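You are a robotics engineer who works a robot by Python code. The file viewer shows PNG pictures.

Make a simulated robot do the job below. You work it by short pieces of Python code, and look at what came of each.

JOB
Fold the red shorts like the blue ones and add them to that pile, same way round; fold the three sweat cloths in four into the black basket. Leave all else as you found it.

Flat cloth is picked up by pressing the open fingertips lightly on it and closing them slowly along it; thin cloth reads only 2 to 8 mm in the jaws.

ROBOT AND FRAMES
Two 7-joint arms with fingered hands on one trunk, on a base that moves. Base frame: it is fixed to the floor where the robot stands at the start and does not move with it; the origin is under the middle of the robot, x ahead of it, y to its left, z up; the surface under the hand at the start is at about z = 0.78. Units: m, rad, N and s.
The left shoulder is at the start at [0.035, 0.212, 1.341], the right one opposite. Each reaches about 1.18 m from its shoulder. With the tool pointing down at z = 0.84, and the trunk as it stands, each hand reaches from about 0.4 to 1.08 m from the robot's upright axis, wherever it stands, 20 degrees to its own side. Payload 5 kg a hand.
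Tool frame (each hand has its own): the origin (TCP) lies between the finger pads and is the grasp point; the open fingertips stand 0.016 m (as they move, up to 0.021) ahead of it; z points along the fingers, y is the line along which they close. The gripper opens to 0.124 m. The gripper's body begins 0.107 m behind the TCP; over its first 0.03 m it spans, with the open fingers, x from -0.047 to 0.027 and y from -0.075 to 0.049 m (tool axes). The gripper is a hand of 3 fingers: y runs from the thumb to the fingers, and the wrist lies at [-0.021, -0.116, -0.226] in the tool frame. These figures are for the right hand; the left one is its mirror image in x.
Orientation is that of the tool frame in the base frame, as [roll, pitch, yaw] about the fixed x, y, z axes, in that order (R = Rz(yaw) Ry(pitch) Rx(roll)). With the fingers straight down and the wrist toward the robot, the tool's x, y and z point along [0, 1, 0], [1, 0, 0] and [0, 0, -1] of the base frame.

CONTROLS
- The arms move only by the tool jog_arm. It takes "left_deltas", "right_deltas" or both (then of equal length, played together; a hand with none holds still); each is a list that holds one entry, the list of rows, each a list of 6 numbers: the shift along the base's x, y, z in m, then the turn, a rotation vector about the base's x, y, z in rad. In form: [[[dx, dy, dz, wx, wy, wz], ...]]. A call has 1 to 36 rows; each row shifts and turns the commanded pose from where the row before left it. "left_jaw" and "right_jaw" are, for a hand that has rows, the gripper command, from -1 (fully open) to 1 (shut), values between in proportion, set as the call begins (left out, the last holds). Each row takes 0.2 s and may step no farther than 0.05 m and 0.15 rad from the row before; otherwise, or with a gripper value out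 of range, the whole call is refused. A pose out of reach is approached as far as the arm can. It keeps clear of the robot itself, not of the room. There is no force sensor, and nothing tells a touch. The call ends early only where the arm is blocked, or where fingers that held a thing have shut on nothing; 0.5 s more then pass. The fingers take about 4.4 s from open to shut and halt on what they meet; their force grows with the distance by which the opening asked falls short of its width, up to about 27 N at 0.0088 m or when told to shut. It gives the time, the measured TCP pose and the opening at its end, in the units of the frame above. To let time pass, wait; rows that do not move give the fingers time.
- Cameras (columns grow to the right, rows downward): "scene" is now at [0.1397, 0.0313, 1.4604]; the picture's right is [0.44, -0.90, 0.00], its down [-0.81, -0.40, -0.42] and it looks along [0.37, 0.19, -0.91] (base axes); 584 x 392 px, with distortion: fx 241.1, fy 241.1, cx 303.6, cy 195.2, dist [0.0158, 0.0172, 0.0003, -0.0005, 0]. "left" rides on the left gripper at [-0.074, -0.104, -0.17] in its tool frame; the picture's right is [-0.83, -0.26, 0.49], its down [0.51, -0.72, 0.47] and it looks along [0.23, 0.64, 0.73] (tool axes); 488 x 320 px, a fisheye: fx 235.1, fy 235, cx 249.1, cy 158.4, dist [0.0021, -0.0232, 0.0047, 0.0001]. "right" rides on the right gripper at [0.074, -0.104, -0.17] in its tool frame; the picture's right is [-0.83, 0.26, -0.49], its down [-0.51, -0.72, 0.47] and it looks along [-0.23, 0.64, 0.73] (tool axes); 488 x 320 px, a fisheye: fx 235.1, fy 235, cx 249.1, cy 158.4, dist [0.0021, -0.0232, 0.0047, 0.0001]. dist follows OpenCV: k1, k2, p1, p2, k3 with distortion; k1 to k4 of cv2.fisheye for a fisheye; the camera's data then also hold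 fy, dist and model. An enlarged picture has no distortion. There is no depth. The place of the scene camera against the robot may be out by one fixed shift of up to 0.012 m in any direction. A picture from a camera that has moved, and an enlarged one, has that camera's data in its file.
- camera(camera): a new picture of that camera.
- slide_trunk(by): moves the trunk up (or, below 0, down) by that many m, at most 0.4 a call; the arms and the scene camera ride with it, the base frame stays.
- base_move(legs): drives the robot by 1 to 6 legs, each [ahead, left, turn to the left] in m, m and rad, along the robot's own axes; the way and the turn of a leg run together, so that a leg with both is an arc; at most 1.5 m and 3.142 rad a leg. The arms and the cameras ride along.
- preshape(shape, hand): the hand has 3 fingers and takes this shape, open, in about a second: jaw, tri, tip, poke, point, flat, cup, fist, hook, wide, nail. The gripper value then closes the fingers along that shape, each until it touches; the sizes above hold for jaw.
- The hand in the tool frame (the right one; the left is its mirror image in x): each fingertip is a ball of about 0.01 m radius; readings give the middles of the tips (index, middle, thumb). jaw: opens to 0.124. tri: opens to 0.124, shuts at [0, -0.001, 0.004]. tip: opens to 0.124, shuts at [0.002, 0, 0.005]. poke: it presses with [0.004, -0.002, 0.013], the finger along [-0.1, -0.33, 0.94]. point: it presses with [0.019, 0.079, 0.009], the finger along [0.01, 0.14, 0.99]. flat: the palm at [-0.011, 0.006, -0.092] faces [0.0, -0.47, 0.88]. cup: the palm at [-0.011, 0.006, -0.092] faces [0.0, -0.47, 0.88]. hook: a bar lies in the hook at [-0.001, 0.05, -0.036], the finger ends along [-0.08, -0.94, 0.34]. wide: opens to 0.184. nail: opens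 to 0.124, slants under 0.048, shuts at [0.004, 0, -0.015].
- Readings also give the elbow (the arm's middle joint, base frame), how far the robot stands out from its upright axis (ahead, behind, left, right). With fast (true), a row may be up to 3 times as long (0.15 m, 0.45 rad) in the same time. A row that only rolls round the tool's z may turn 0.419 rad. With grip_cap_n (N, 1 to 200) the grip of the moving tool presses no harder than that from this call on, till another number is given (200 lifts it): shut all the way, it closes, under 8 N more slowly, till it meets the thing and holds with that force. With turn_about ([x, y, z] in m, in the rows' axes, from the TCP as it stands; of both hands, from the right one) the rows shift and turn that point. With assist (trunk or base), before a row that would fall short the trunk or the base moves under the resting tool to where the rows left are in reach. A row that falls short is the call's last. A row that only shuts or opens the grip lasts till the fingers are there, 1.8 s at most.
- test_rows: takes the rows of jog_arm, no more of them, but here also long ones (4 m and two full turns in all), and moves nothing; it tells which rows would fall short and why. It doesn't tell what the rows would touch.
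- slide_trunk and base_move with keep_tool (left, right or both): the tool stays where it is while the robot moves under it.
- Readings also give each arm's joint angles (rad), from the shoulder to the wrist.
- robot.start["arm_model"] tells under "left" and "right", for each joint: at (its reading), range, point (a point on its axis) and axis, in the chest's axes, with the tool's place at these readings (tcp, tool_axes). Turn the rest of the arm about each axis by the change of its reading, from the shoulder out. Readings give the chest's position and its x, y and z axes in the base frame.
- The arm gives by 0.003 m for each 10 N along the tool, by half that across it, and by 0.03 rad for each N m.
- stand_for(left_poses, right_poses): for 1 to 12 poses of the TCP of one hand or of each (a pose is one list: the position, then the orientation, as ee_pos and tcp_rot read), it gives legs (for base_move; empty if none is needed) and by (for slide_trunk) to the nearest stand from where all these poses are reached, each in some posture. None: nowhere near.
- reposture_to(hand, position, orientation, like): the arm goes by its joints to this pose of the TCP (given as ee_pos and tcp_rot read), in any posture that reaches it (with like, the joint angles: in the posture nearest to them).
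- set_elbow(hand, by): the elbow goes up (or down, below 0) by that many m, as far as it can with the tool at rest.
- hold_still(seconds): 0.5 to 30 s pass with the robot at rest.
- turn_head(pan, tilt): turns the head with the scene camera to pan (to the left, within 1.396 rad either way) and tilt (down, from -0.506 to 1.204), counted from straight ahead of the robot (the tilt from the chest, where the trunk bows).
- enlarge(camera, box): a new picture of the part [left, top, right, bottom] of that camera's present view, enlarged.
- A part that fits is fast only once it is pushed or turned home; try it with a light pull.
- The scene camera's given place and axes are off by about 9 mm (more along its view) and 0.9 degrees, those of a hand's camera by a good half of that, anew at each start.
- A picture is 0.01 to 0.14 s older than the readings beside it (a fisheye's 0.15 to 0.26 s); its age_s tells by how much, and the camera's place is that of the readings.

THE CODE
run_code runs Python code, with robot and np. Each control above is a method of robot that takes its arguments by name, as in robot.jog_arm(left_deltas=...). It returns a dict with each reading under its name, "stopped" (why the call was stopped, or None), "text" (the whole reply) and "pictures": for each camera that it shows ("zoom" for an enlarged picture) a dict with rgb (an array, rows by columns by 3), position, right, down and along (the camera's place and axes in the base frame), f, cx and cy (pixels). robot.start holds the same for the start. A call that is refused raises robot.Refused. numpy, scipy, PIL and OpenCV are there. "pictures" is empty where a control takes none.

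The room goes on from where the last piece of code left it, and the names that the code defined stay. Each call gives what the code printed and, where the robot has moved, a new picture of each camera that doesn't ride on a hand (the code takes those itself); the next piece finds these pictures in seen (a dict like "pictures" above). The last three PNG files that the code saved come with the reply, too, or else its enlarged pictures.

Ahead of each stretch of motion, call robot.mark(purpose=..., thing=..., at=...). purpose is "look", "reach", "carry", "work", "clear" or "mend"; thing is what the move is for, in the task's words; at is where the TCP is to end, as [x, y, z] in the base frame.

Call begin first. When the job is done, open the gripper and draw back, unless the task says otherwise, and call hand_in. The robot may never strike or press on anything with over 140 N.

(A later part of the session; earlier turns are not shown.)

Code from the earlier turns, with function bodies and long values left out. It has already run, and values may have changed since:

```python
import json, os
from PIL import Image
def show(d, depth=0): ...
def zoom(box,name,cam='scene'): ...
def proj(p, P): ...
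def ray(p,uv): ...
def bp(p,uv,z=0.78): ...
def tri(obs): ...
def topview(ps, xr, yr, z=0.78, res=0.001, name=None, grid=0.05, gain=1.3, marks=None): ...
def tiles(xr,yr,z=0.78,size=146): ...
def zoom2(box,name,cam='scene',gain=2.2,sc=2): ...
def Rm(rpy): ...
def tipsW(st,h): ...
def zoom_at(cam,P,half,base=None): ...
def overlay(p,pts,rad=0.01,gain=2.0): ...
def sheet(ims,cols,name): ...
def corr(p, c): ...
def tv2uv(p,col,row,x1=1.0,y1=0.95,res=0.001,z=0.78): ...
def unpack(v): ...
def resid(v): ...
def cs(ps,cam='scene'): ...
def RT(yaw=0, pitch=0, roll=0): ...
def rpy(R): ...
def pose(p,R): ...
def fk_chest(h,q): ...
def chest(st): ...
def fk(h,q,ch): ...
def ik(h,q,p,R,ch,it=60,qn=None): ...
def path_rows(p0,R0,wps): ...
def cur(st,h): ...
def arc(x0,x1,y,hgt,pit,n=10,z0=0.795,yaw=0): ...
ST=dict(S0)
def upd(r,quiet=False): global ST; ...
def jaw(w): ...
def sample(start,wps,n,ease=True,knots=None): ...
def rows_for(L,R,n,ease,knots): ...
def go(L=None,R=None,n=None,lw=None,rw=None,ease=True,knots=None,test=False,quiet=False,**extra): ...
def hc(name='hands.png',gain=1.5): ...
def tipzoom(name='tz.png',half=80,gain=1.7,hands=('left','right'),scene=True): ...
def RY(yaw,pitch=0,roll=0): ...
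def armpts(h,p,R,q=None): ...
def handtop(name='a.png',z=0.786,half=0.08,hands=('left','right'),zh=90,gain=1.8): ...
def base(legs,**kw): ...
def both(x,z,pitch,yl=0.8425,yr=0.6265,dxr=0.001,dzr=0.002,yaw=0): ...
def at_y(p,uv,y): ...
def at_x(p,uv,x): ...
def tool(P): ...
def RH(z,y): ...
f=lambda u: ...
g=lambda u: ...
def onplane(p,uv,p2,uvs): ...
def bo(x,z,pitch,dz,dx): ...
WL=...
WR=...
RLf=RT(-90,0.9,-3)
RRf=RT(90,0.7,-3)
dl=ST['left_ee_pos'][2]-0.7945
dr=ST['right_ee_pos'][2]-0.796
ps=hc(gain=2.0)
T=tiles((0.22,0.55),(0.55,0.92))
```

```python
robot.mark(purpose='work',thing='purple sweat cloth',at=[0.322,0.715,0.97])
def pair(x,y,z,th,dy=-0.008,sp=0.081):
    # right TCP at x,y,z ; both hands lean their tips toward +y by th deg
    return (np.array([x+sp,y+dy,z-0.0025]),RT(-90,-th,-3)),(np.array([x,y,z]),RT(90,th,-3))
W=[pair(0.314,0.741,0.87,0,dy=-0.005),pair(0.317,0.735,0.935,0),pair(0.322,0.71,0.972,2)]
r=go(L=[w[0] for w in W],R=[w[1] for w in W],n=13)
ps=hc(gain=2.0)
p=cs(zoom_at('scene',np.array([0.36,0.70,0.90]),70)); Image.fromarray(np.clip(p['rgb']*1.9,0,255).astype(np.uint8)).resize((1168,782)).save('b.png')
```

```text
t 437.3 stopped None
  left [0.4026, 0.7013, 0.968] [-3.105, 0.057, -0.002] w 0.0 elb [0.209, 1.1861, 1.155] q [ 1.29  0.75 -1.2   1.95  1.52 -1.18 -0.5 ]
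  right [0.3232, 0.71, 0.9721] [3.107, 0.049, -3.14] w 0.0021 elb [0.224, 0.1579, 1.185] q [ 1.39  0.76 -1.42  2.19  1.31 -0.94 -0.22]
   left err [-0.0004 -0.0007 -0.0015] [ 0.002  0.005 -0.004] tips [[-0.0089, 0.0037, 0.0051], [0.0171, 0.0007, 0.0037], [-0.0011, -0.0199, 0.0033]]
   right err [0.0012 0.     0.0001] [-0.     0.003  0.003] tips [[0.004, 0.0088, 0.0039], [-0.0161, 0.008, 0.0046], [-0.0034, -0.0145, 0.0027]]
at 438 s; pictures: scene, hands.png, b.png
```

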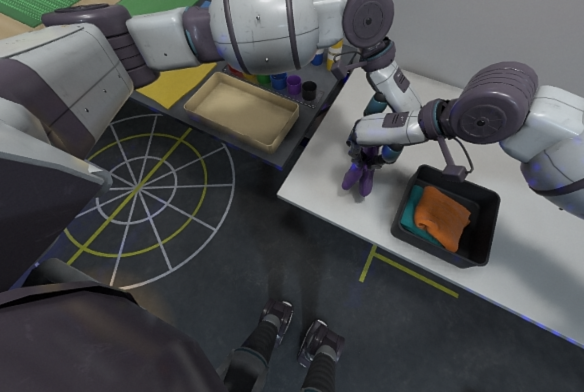

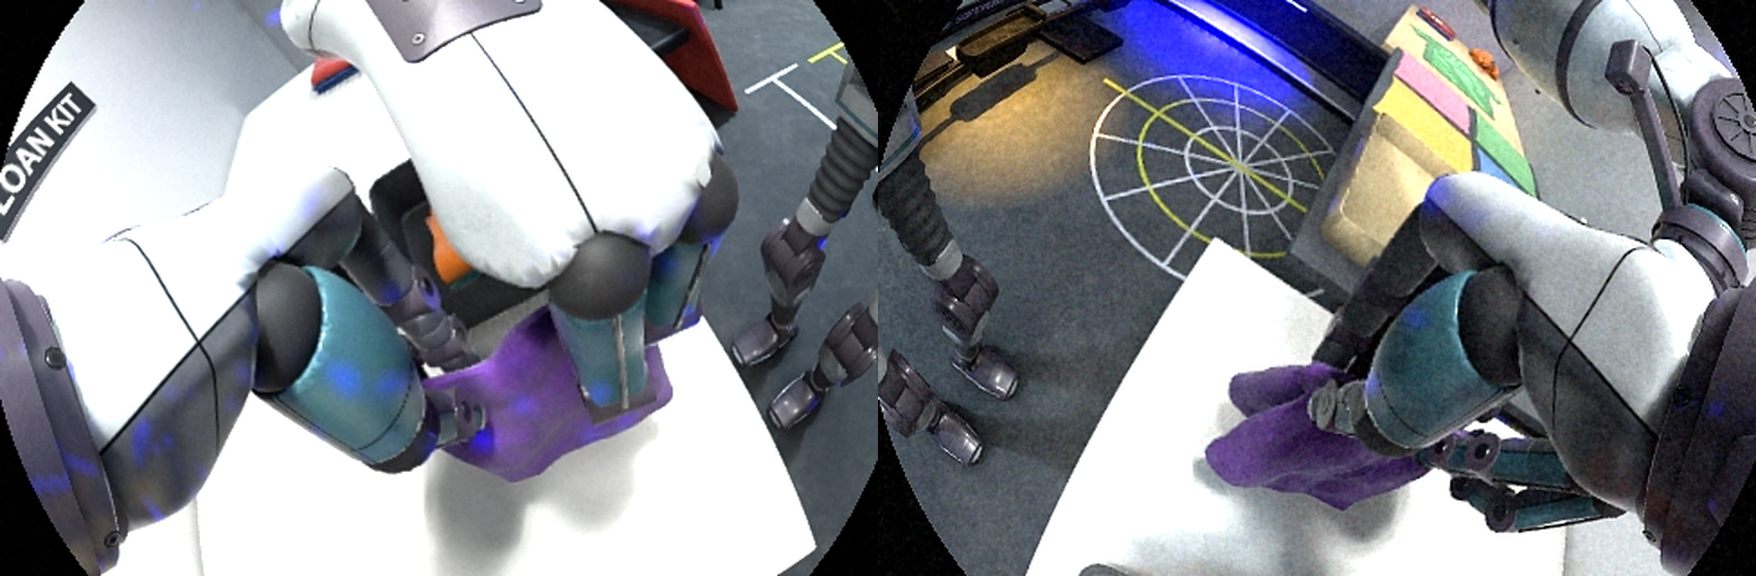

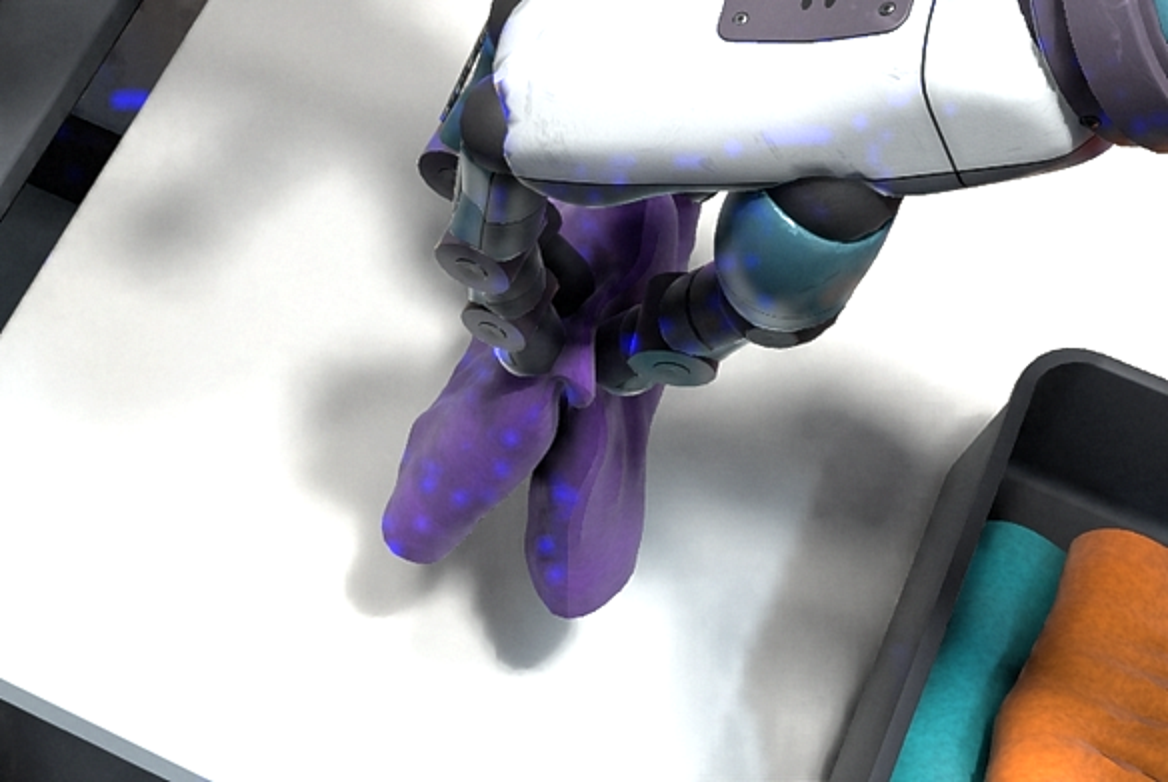

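```python
robot.mark(purpose='carry',thing='purple sweat cloth',at=[0.317,0.48,0.915])
W=[pair(0.32,0.65,0.958,4,sp=0.083),pair(0.317,0.585,0.94,7,sp=0.084),pair(0.316,0.53,0.93,10,sp=0.084),pair(0.316,0.49,0.918,12,sp=0.084)]
r=go(L=[w[0] for w in W],R=[w[1] for w in W],n=15)
ps=hc(gain=2.0)
p=cs(zoom_at('scene',np.array([0.36,0.52,0.86]),60)); Image.fromarray(np.clip(p['rgb']*1.9,0,255).astype(np.uint8)).resize((1168,782)).save('b.png')
```

```text
t 442.2 stopped None
  left [0.4, 0.4815, 0.9135] [-2.934, 0.051, 0.01] w 0.0 elb [0.307, 0.9718, 1.129] q [ 1.36  0.26 -1.38  1.68  1.25 -1.25 -0.21]
  right [0.3178, 0.4902, 0.9173] [2.929, 0.048, 3.131] w 0.0018 elb [0.036, 0.0179, 1.233] q [ 1.17  1.25 -1.35  2.12  1.91 -0.72 -1.1 ]
   left err [ 0.     -0.0005 -0.002 ] [-0.002 -0.    -0.001] tips [[-0.0089, 0.0037, 0.0051], [0.0133, 0.0009, 0.0038], [-0.0011, -0.0199, 0.0033]]
   right err [ 0.0018  0.0002 -0.0007] [0.003 0.003 0.   ] tips [[0.0046, 0.0091, 0.005], [-0.0161, 0.008, 0.0046], [-0.0034, -0.0145, 0.0027]]
at 443 s; pictures: scene, hands.png, b.png
```

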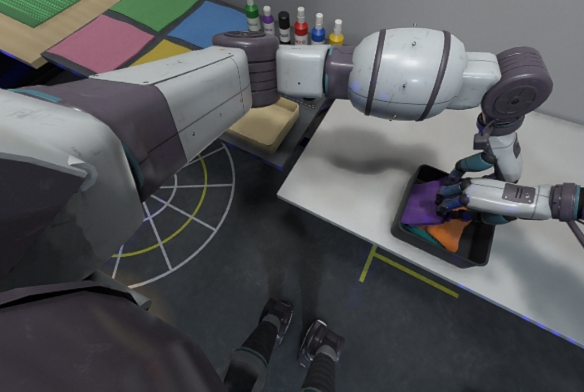

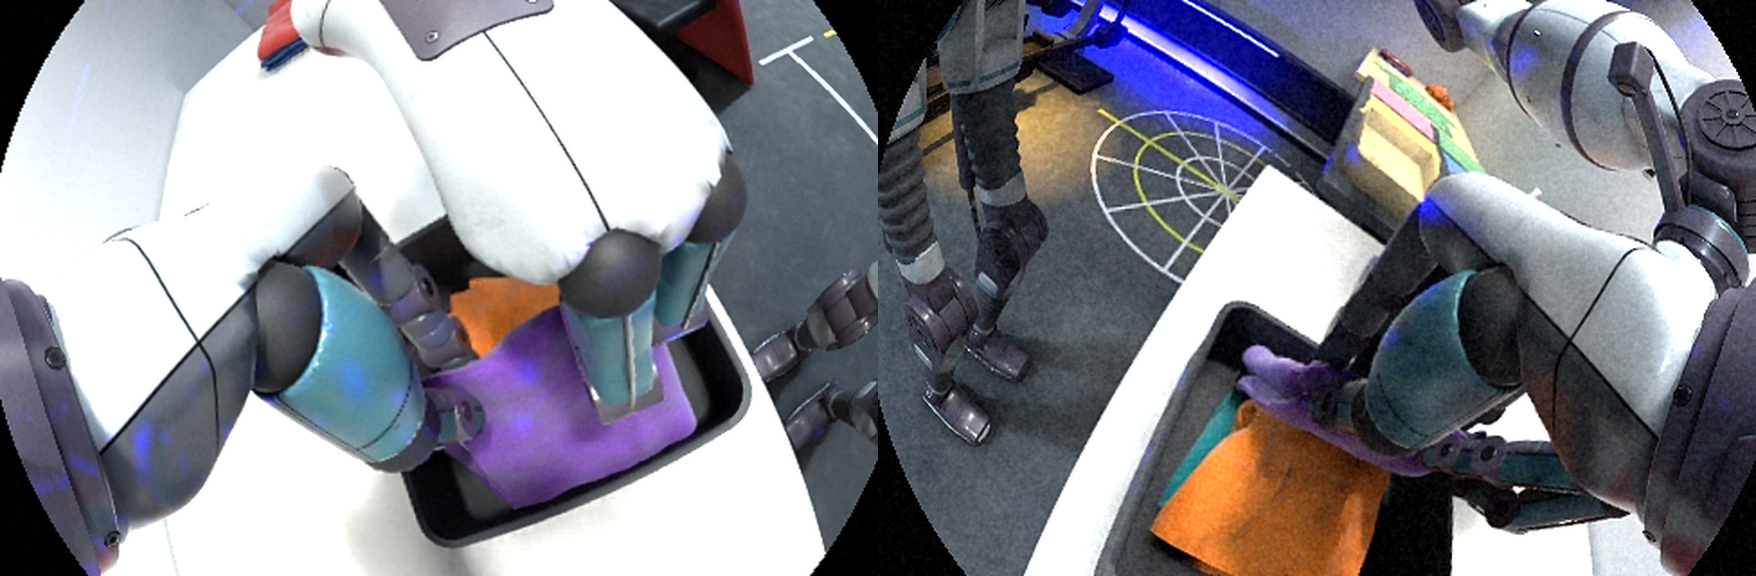

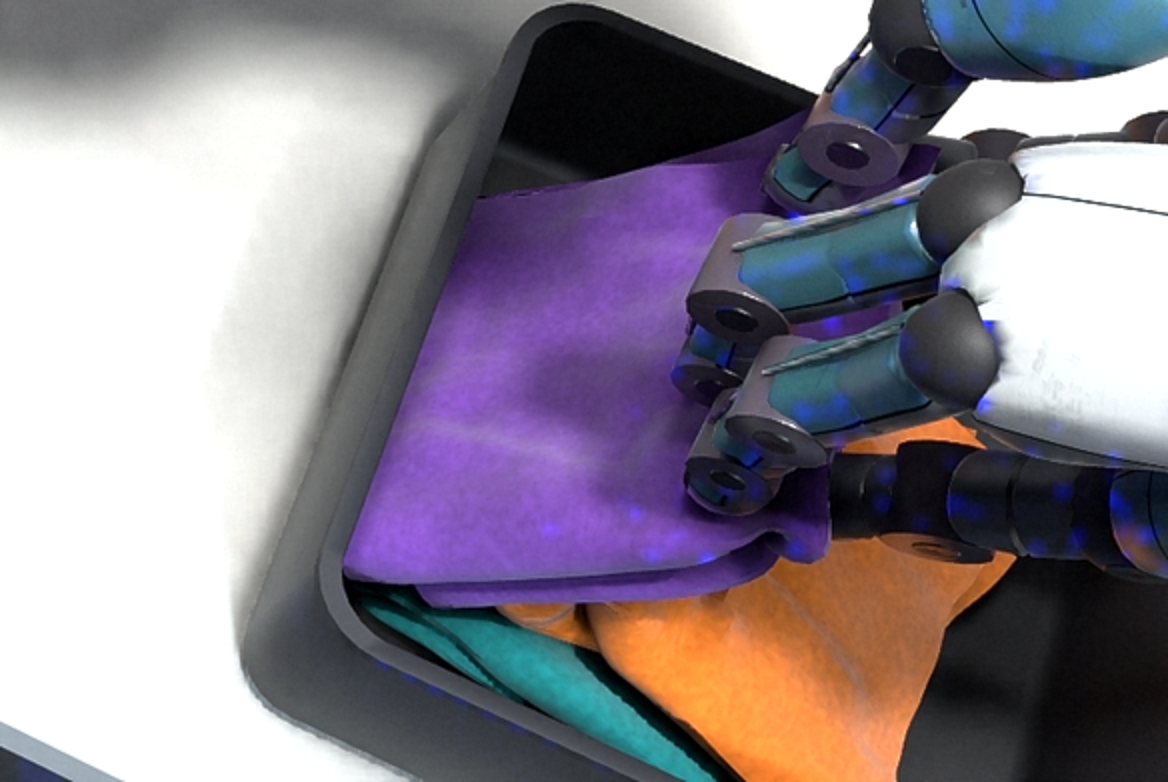

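```python
robot.mark(purpose='carry',thing='purple sweat cloth',at=[0.316,0.413,0.856])
W=[pair(0.316,0.452,0.892,13,sp=0.084),pair(0.316,0.425,0.869,13,sp=0.084),pair(0.316,0.413,0.856,12,sp=0.084)]
r=go(L=[w[0] for w in W],R=[w[1] for w in W],n=10)
ps=hc(gain=2.0)
p=cs(zoom_at('scene',np.array([0.36,0.47,0.85]),60)); Image.fromarray(np.clip(p['rgb']*1.9,0,255).astype(np.uint8)).resize((1168,782)).save('b.png')
print(tipsW(ST,'left'),tipsW(ST,'right'))
```

```text
t 445.0 stopped None
  left [0.3997, 0.4043, 0.8518] [-2.929, 0.055, 0.008] w 0.0 elb [0.3031, 0.8931, 1.1051] q [ 1.32  0.09 -1.44  1.48  1.2  -1.18 -0.24]
  right [0.3175, 0.4128, 0.8557] [2.925, 0.055, 3.133] w 0.0018 elb [0.0057, 0.0071, 1.237] q [ 1.08  1.31 -1.36  1.98  2.11 -0.72 -1.45]
   left err [-0.0003 -0.0007 -0.0017] [ 0.003  0.004 -0.003] tips [[-0.0089, 0.0037, 0.0051], [0.0133, 0.0009, 0.0038], [-0.0011, -0.0199, 0.0033]]
   right err [ 0.0015 -0.0002 -0.0003] [ 0.007 -0.004  0.003] tips [[0.0046, 0.0091, 0.005], [-0.0161, 0.008, 0.0046], [-0.0034, -0.0145, 0.0027]]
[[0.3905 0.4017 0.8465]
 [0.4128 0.4043 0.8472]
 [0.3985 0.4244 0.8528]] [[0.3132 0.4228 0.8525]
 [0.3338 0.4215 0.8538]
 [0.3211 0.3992 0.8501]]
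at 446 s; pictures: scene, hands.png, b.png
```

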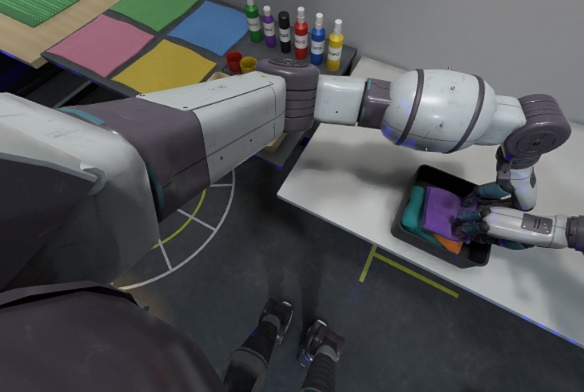

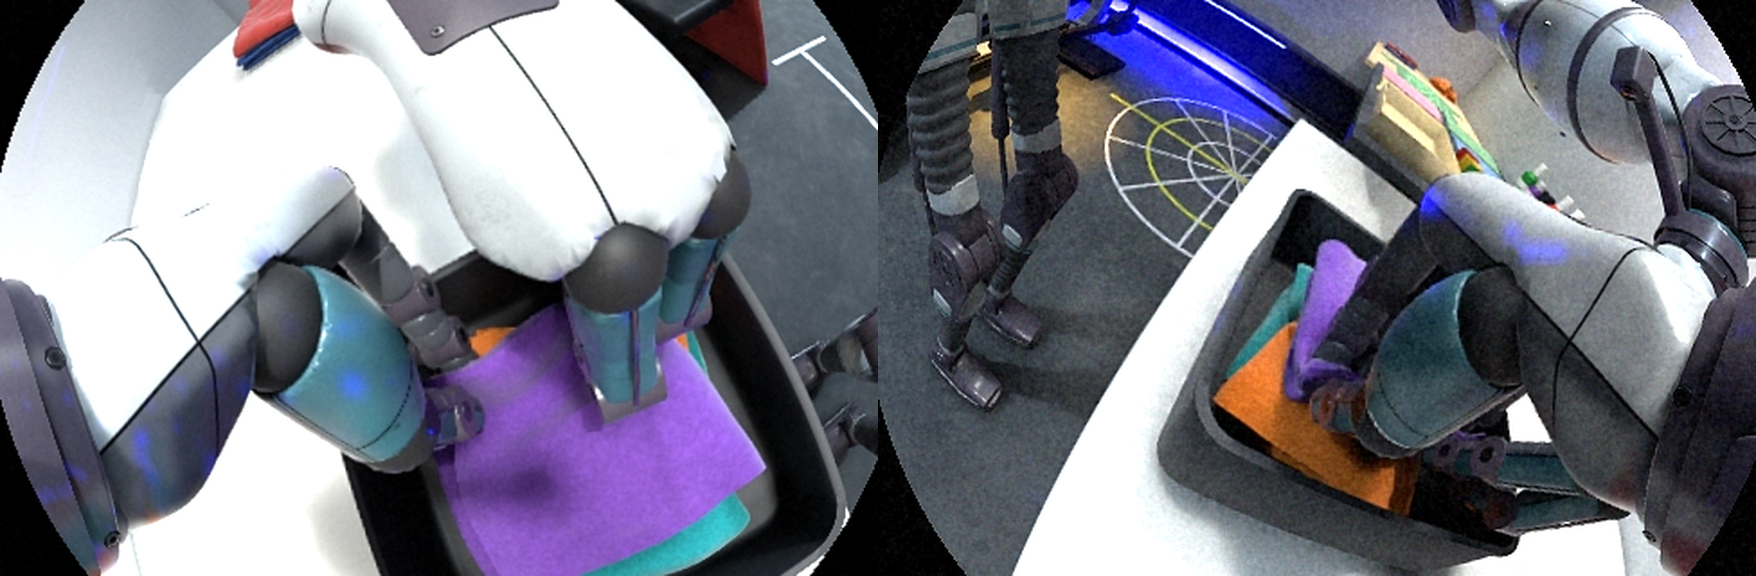

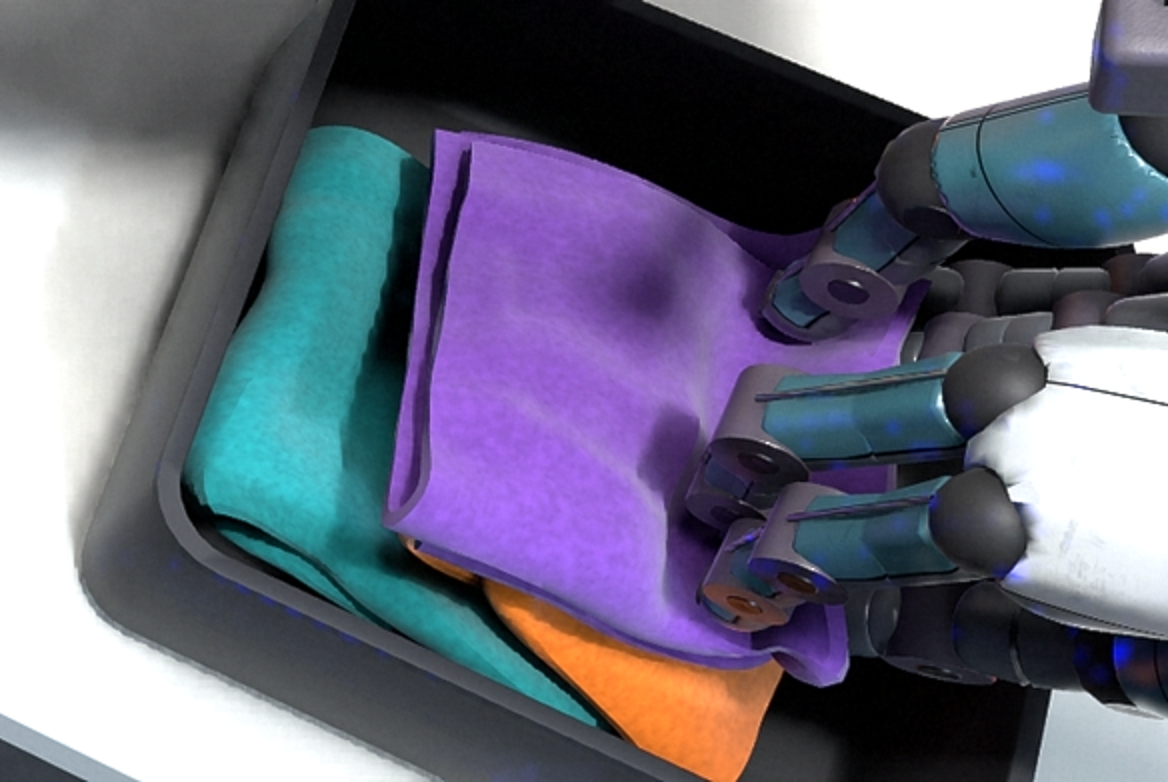

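```python
robot.mark(purpose='clear',thing='purple sweat cloth',at=[0.31,0.41,0.91])
W=[pair(0.316,0.413,0.858,8,sp=0.084)]
r=go(L=[w[0] for w in W],R=[w[1] for w in W],n=5,lw=0.028,rw=0.028,quiet=True)
W=[pair(0.315,0.409,0.88,6,sp=0.086),pair(0.313,0.41,0.908,2,sp=0.09)]
r=go(L=[w[0] for w in W],R=[w[1] for w in W],n=6)
ps=hc(gain=2.0)
Z={}
Z['s']=cs(zoom_at('scene',np.array([0.36,0.46,0.84]),60)); Image.fromarray(np.clip(Z['s']['rgb']*1.9,0,255).astype(np.uint8)).resize((1168,782)).save('b.png')
Z['r']=cs(zoom_at('right',np.array([0.33,0.41,0.84]),75),'right'); Z['l']=cs(zoom_at('left',np.array([0.39,0.45,0.84]),95),'left')
sheet([Image.fromarray(np.clip(Z[k]['rgb']*2.3,0,255).astype(np.uint8)).resize((732,732),Image.LANCZOS) for k in 'lr'],2,'a.png')
```

```text
t 448.9 stopped None
  left [0.4024, 0.4017, 0.9041] [-3.105, 0.056, -0.001] w 0.027 elb [0.298, 0.929, 1.1] q [ 1.3   0.16 -1.35  1.58  1.24 -1.11 -0.27]
  right [0.3139, 0.4103, 0.9075] [3.107, 0.052, 3.14] w 0.0273 elb [0.009, 0.004, 1.2589] q [ 1.2   1.34 -1.35  2.12  1.8  -0.83 -1.07]
   left err [-0.0006 -0.0003 -0.0014] [ 0.002  0.004 -0.003] tips [[-0.0095, 0.0237, 0.0053], [0.0156, 0.0246, 0.0054], [-0.0002, -0.0235, 0.0031]]
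   right err [ 0.0009  0.0003 -0.0005] [-0.  0.  0.] tips [[0.0078, 0.0242, 0.0053], [-0.015, 0.0237, 0.0048], [0.0003, -0.0253, 0.004]]
at 449 s; pictures: scene, hands.png, b.png, a.png
```

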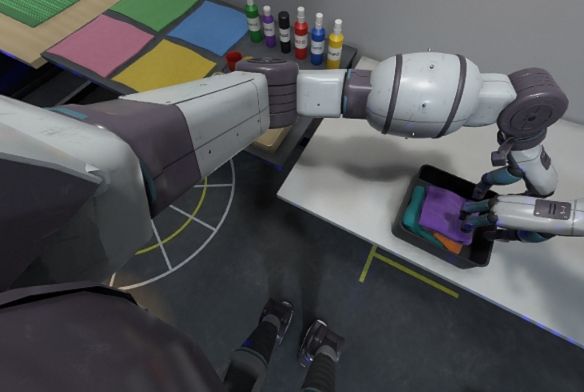

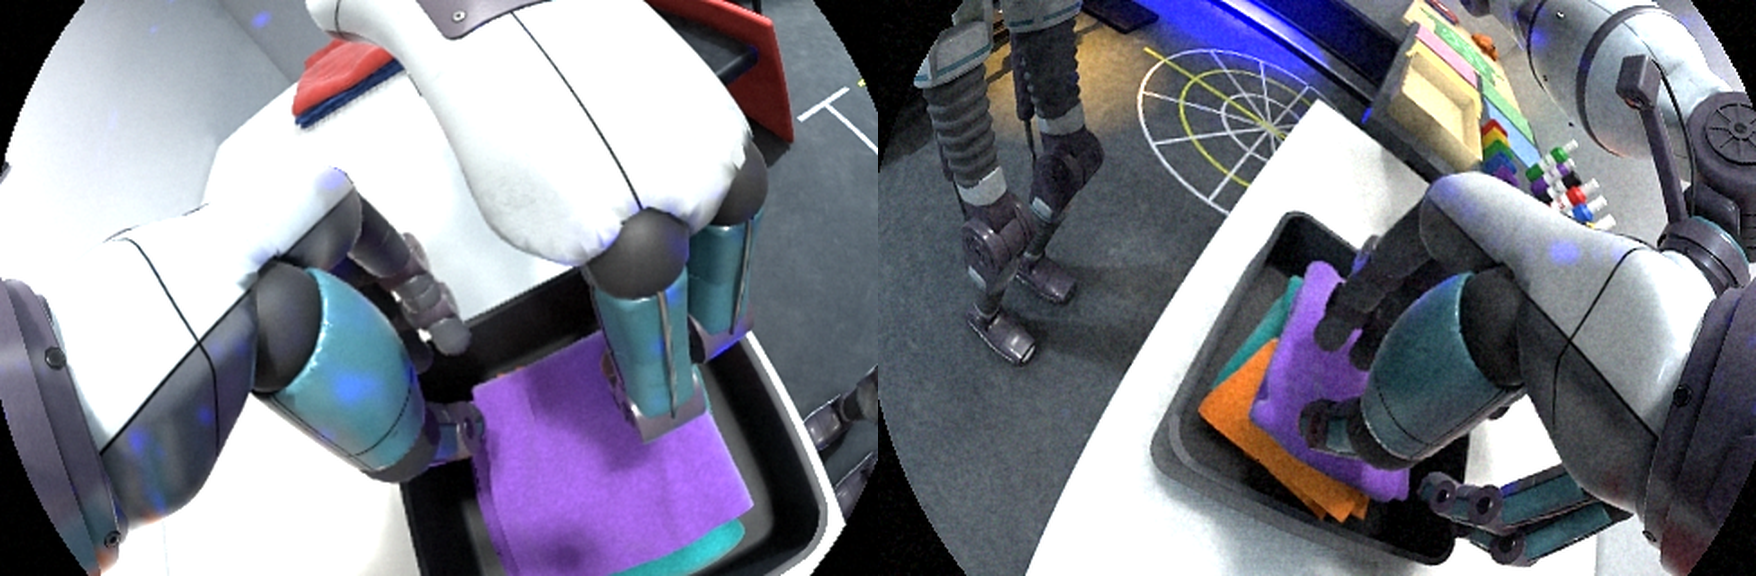

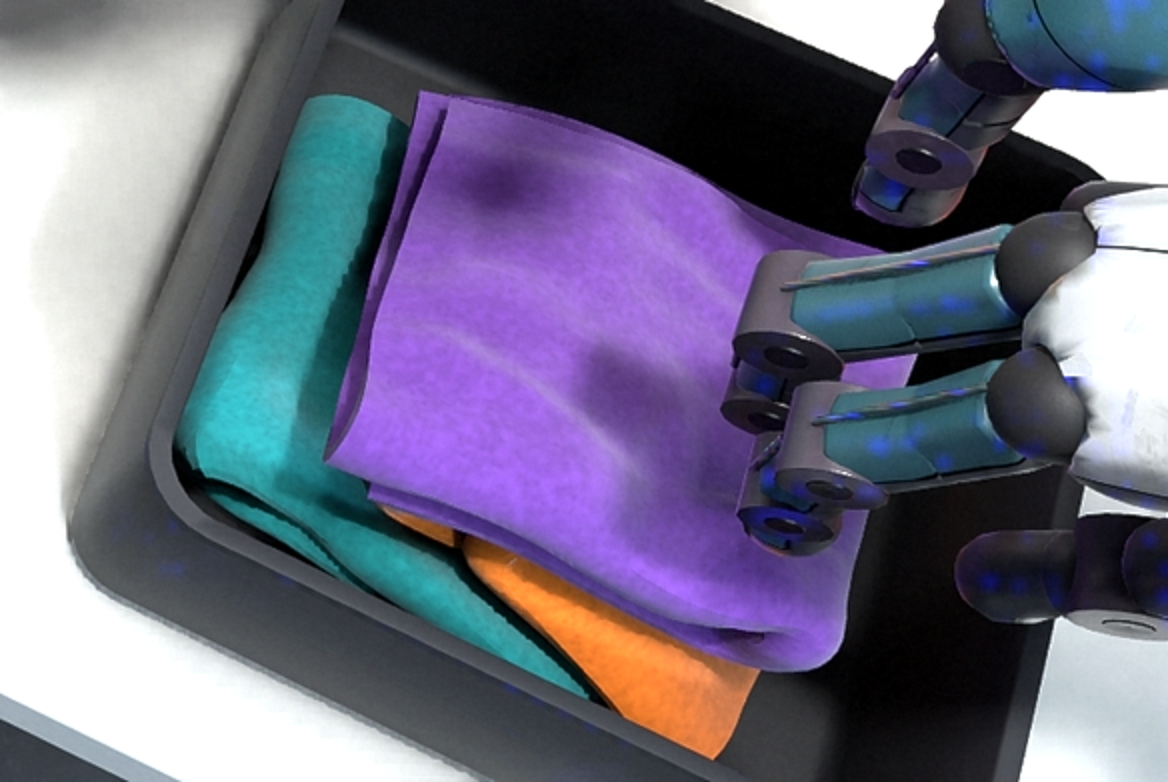

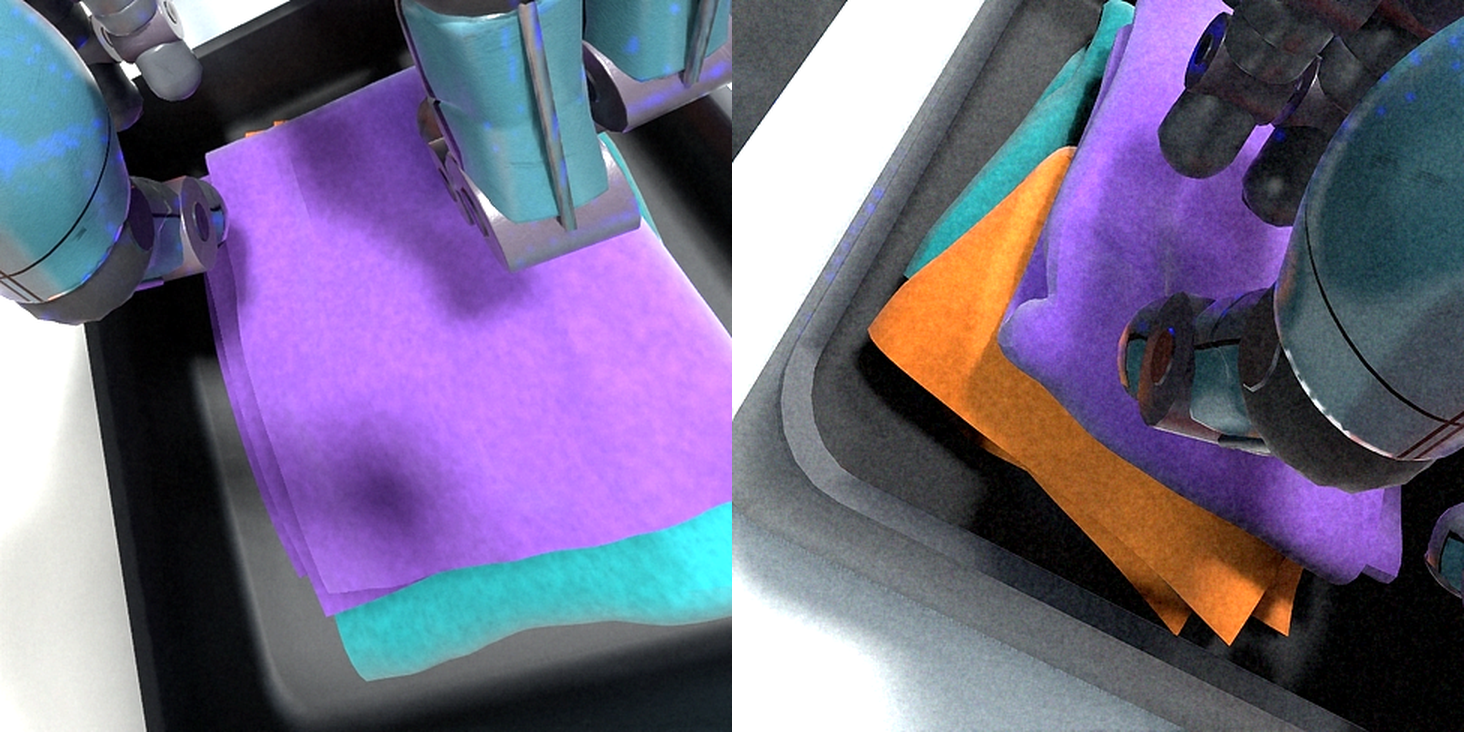

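```python
g=lambda u:np.array(u)/2.0
print('purple top corner',tri([(Z['s'],g((448,97))),(Z['l'],f((326,591)))]))
print('purple 2nd corner',tri([(Z['s'],g((420,92))),(Z['l'],f((329,616)))]))
print('purple centre',tri([(Z['s'],g((835,655))),(Z['r'],f((270,335)))]))
print('orange crease end',tri([(Z['s'],g((716,757))),(Z['r'],f((137,331)))]))
for uv in [(446,635),(497,645),(556,635)]: print(uv,[np.round(bp(Z['r'],f(uv),z)[0],3).tolist() for z in (0.80,0.815)])
p=cs(zoom_at('right',np.array([0.30,0.53,0.85]),45),'right'); Image.fromarray(np.clip(p['rgb']*2.3,0,255).astype(np.uint8)).resize((732,732),Image.LANCZOS).save('a.png'); Z['r2']=p
```

```text
purple top corner (array([0.4155, 0.5176, 0.8505]), [array([1.1, 3.2]), array([-2. ,  5.4])])
purple 2nd corner (array([0.4192, 0.5231, 0.8427]), [array([0.8, 2.7]), array([-1.7,  4.4])])
purple centre (array([0.2974, 0.3921, 0.8566]), [array([-1.6,  7.6]), array([11.5,  1.5])])
orange crease end (array([0.2762, 0.3938, 0.8171]), [array([-0.4,  6.8]), array([9.8, 0.7])])
(446, 635) [[0.389, 0.363, 0.8], [0.38, 0.359, 0.815]]
(497, 645) [[0.406, 0.366, 0.8], [0.396, 0.362, 0.815]]
(556, 635) [[0.425, 0.374, 0.8], [0.414, 0.37, 0.815]]
at 449 s; pictures: a.png
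```

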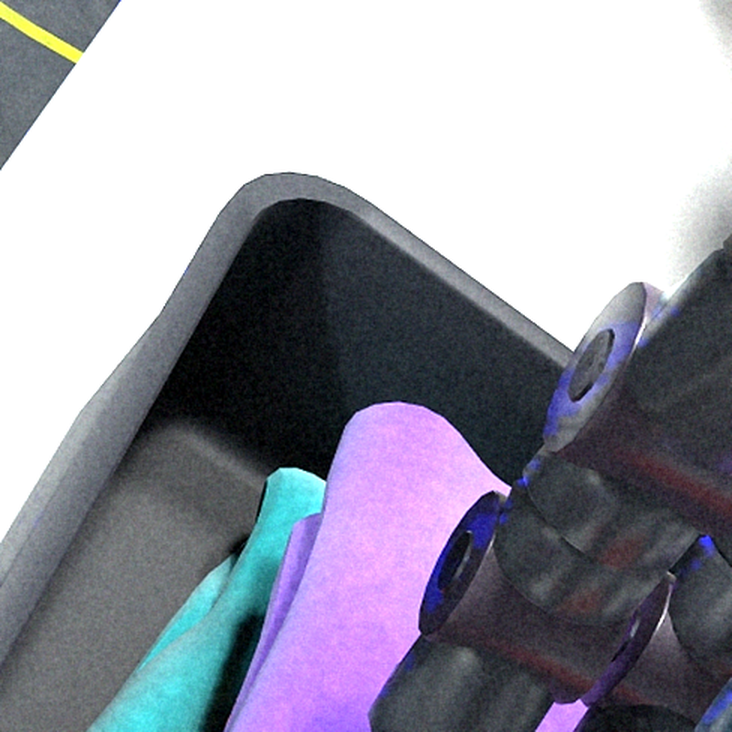

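```python
robot.mark(purpose='work',thing='purple sweat cloth',at=[0.318,0.452,0.845])
def pair2(y,z,dz=-0.004): return (np.array([0.404,y,z+dz]),RT(-90,0,-3)),(np.array([0.318,y,z]),RT(90,0,-3))
W=[pair2(0.44,0.903),pair2(0.452,0.878),pair2(0.452,0.844,-0.006)]
r=go(L=[w[0] for w in W],R=[w[1] for w in W],n=11,lw=0.075,rw=0.075)
p=cs(zoom_at('scene',np.array([0.36,0.46,0.84]),60)); Image.fromarray(np.clip(p['rgb']*1.9,0,255).astype(np.uint8)).resize((1168,782)).save('b.png')
ps=hc(gain=2.0)
```

```text
t 451.5 stopped None
  left [0.4035, 0.4514, 0.8379] [-3.142, 0.052, -0.004] w 0.0729 elb [0.269, 0.9761, 1.068] q [ 1.21  0.26 -1.36  1.59  1.24 -1.01 -0.39]
  right [0.3191, 0.4527, 0.8454] [3.133, 0.054, 3.141] w 0.075 elb [0.048, 0.025, 1.219] q [ 1.17  1.21 -1.42  2.07  1.64 -0.76 -0.96]
   left err [-0.0005 -0.0006 -0.0001] [-0.    -0.    -0.004] tips [[-0.0089, 0.0457, 0.005], [0.0155, 0.0474, 0.0046], [-0.0003, -0.0473, 0.0037]]
   right err [0.0011 0.0007 0.0014] [ 0.009 -0.002 -0.   ] tips [[0.0079, 0.0469, 0.0058], [-0.0149, 0.0467, 0.0048], [-0.0003, -0.0481, 0.0038]]
at 452 s; pictures: scene, b.png, hands.png
```

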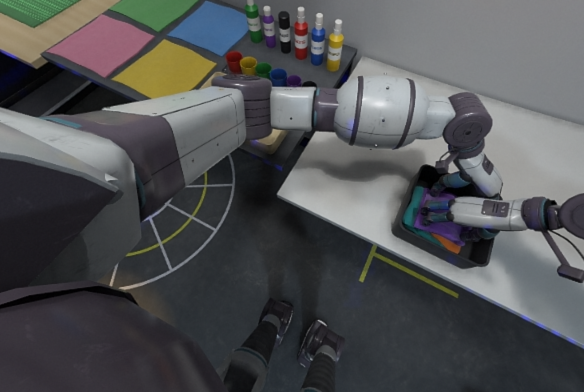

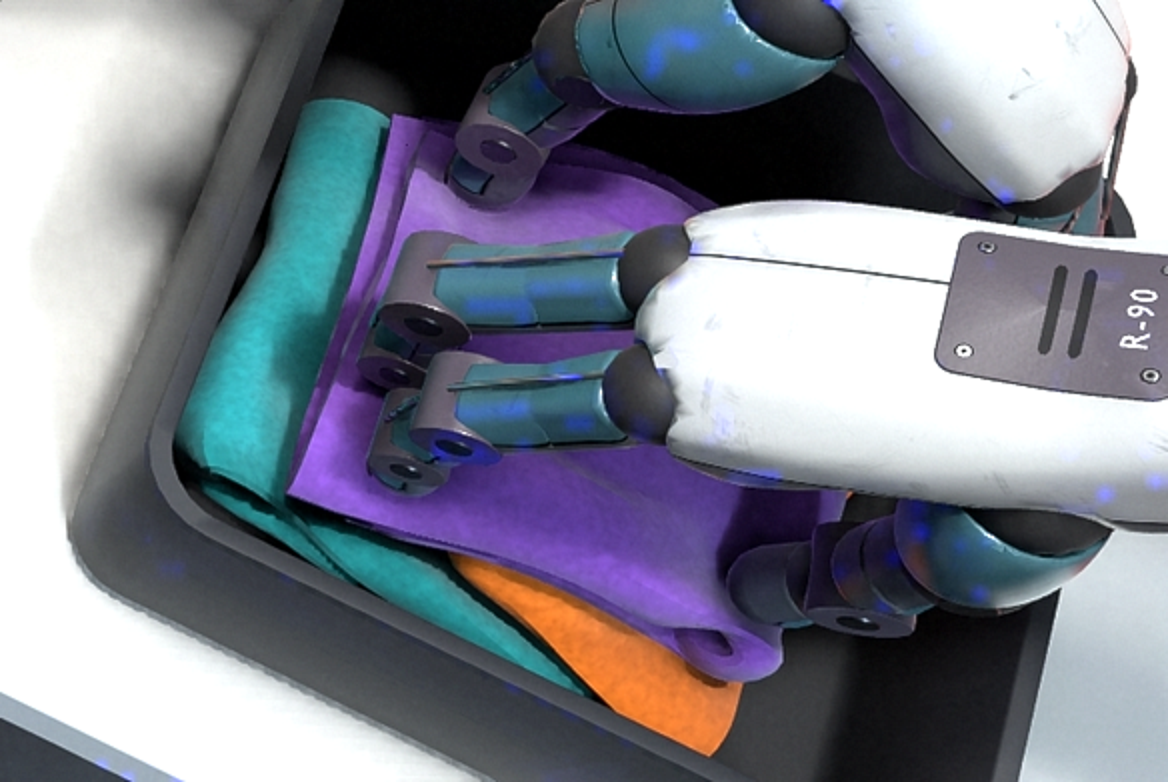

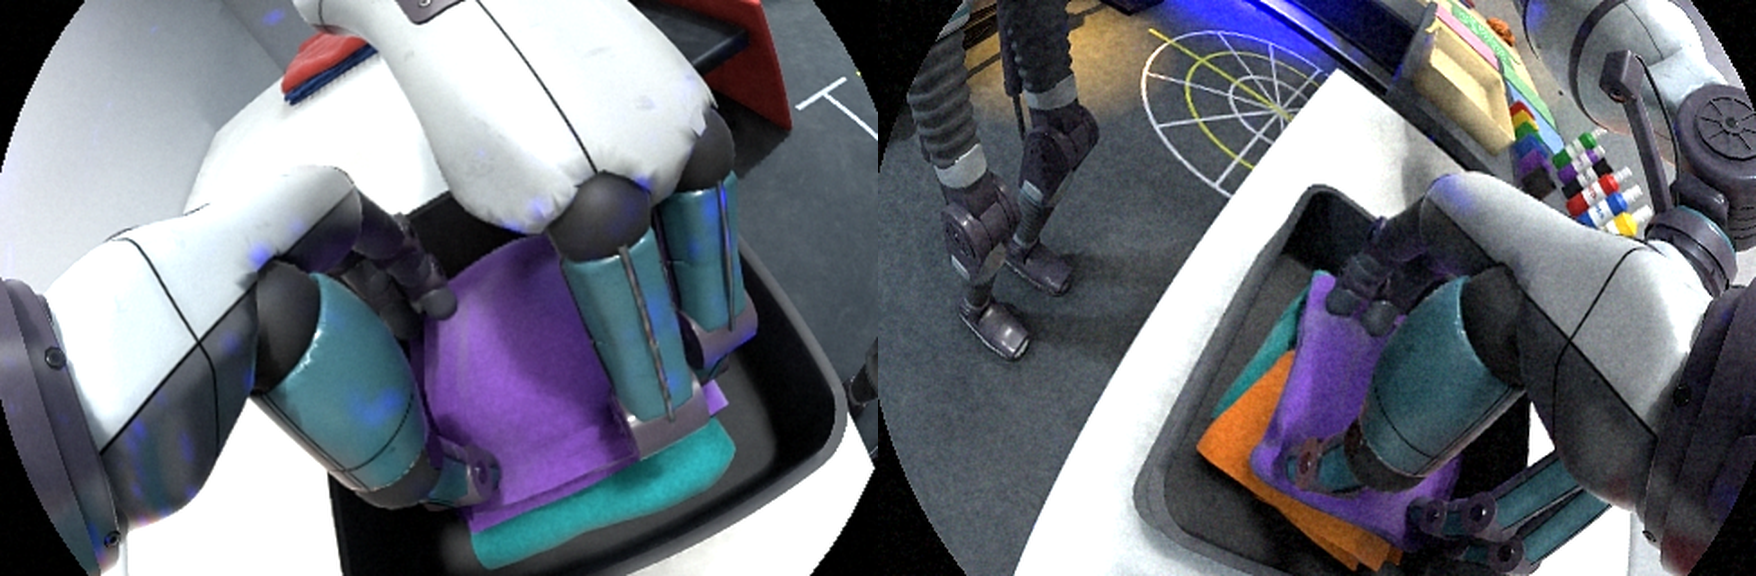

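```python
robot.mark(purpose='clear',thing='black basket',at=[0.36,0.2,1.0])
WL=[([0.405,0.455,0.885],RT(-90,0,-3)),([0.41,0.53,0.95],RT(-84,5,-2)),([0.41,0.66,0.99],RT(-62,14)),([0.40,0.76,1.0],RT(-40,20))]
WR=[([0.317,0.45,0.89],RT(90,0,-3)),([0.318,0.385,0.955],RT(84,5,-2)),([0.335,0.28,0.99],RT(62,14)),([0.35,0.2,1.0],RT(42,20))]
go(L=WL,R=WR,n=18,test=True)
r=go(L=WL,R=WR,n=18,lw=0.10,rw=0.10)
Z={}
P=np.array([0.36,0.46,0.84])
Z['s']=cs(zoom_at('scene',P,60)); Image.fromarray(np.clip(Z['s']['rgb']*1.9,0,255).astype(np.uint8)).resize((1168,782)).save('b.png')
Z['r']=cs(zoom_at('right',P,70),'right'); Z['l']=cs(zoom_at('left',P,70),'left')
sheet([Image.fromarray(np.clip(Z[k]['rgb']*2.2,0,255).astype(np.uint8)).resize((854,854),Image.LANCZOS) for k in 'lr'],2,'a.png')
```

```text
TEST 0.031 0.085 every row is in reach
left fingertips at the last pose, as now bent (base frame): [[0.429, 0.725, 1.01], [0.445, 0.742, 1.009], [0.366, 0.788, 0.979]]
right fingertips at the last pose, as now bent (base frame): [[0.38, 0.237, 1.011], [0.396, 0.219, 1.011], [0.319, 0.171, 0.98]]
t 455.8 stopped None
  left [0.4, 0.759, 0.9982] [2.798, 0.003, 0.87] w 0.0993 elb [0.0518, 1.276, 1.121] q [ 0.84  1.02 -0.9   2.35  0.6  -0.83  0.57]
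  right [0.3519, 0.2002, 1.0001] [2.791, 0.003, 2.302] w 0.0987 elb [-0.1591, -0.0159, 1.3758] q [ 1.26  1.77 -1.47  2.02  2.66 -0.4  -1.43]
   left err [ 0.     -0.001  -0.0018] [ 0.001  0.006 -0.003] tips [[-0.0072, 0.06, 0.0045], [0.0156, 0.0589, 0.0043], [0.0002, -0.0615, 0.0037]]
   right err [0.0019 0.0002 0.0001] [-0.001 -0.003 -0.002] tips [[0.0087, 0.0599, 0.0055], [-0.0149, 0.06, 0.0056], [0.0, -0.0608, 0.0023]]
at 456 s; pictures: scene, b.png, a.png
```

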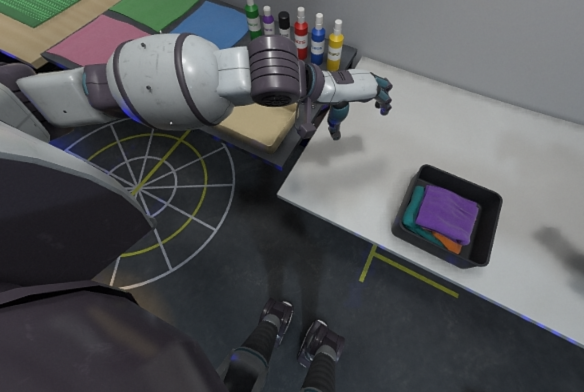

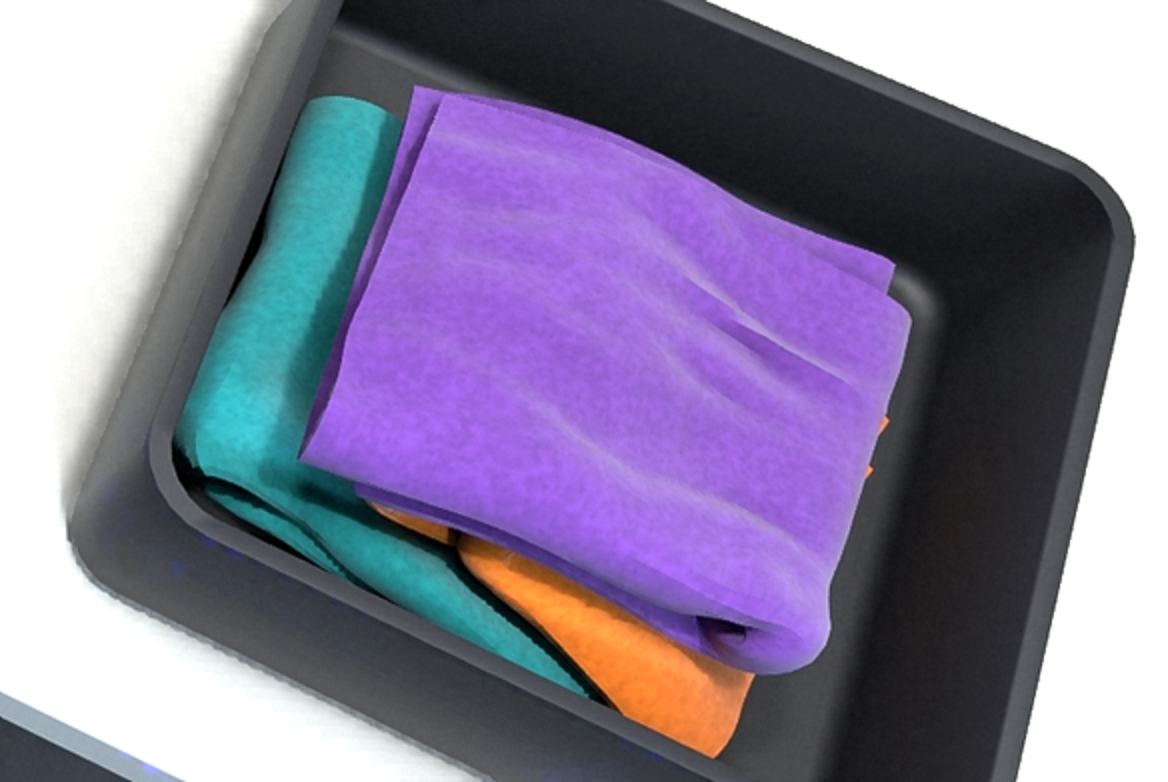

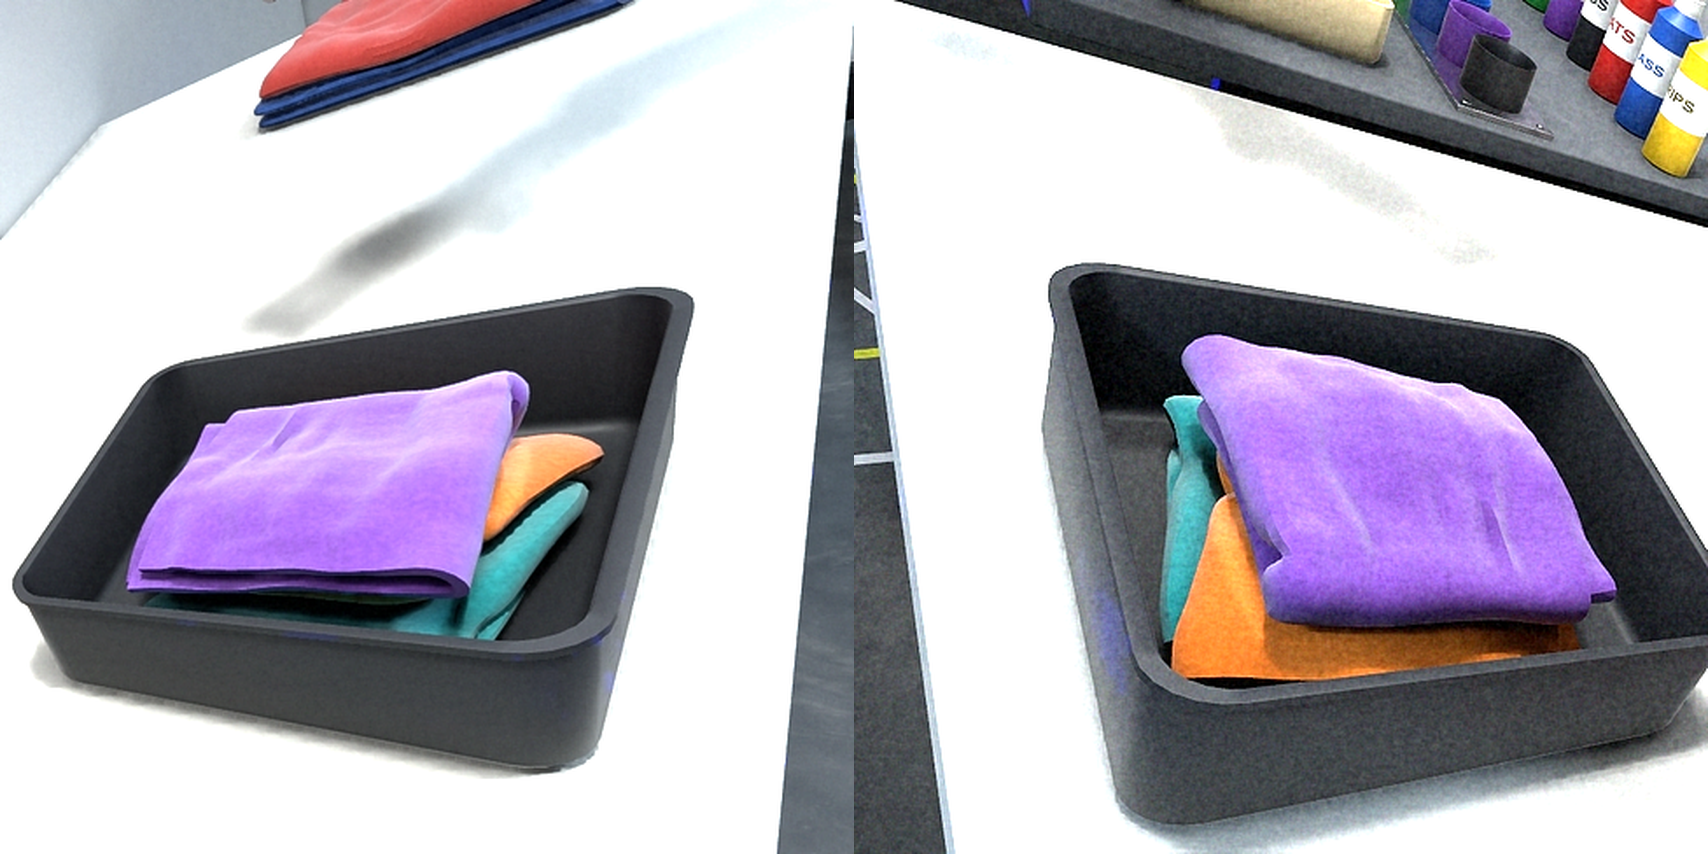

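```python
h_=lambda u:np.array(u)/1.75
print('purple crease end',tri([(Z['s'],g((301,457))),(Z['l'],h_((469,585)))]))
print('purple top corner',tri([(Z['s'],g((442,95))),(Z['l'],h_((140,569)))]))
print('purple centre',tri([(Z['s'],g((825,640))),(Z['l'],h_((512,378))),(Z['r'],h_((412,580)))]))
print('purple ridge end',tri([(Z['s'],g((894,263))),(Z['l'],h_((205,424))),(Z['r'],h_((761,592)))]))
T=tiles((0.22,0.52),(0.29,0.60),z=0.82)
topview(cs(T),(0.22,0.52),(0.29,0.59),z=0.856,res=0.0005,name='a.png',gain=2.0,grid=0.02)
p=cs(zoom_at('left',np.array([0.55,-0.36,0.80]),41),'left'); Image.fromarray(np.clip(p['rgb']*1.5,0,255).astype(np.uint8)).resize((976,976),Image.LANCZOS).save('b.png')
```

```text
purple crease end (array([0.2963, 0.5248, 0.8424]), [array([-3.4,  3. ]), array([-3.8, -2.2])])
purple top corner (array([0.4234, 0.5166, 0.8359]), [array([-3.1,  4.6]), array([-3.2, -1.7])])
purple centre (array([0.3021, 0.394 , 0.8472]), [array([-10.7,   8.4]), array([-4.1, -3.9]), array([ 5.6, -0.5])])
purple ridge end (array([0.4339, 0.3859, 0.8317]), [array([-0.2,  2.1]), array([-3.2, -0.9]), array([-2.6,  0.9])])
at 456 s; pictures: a.png, b.png
```

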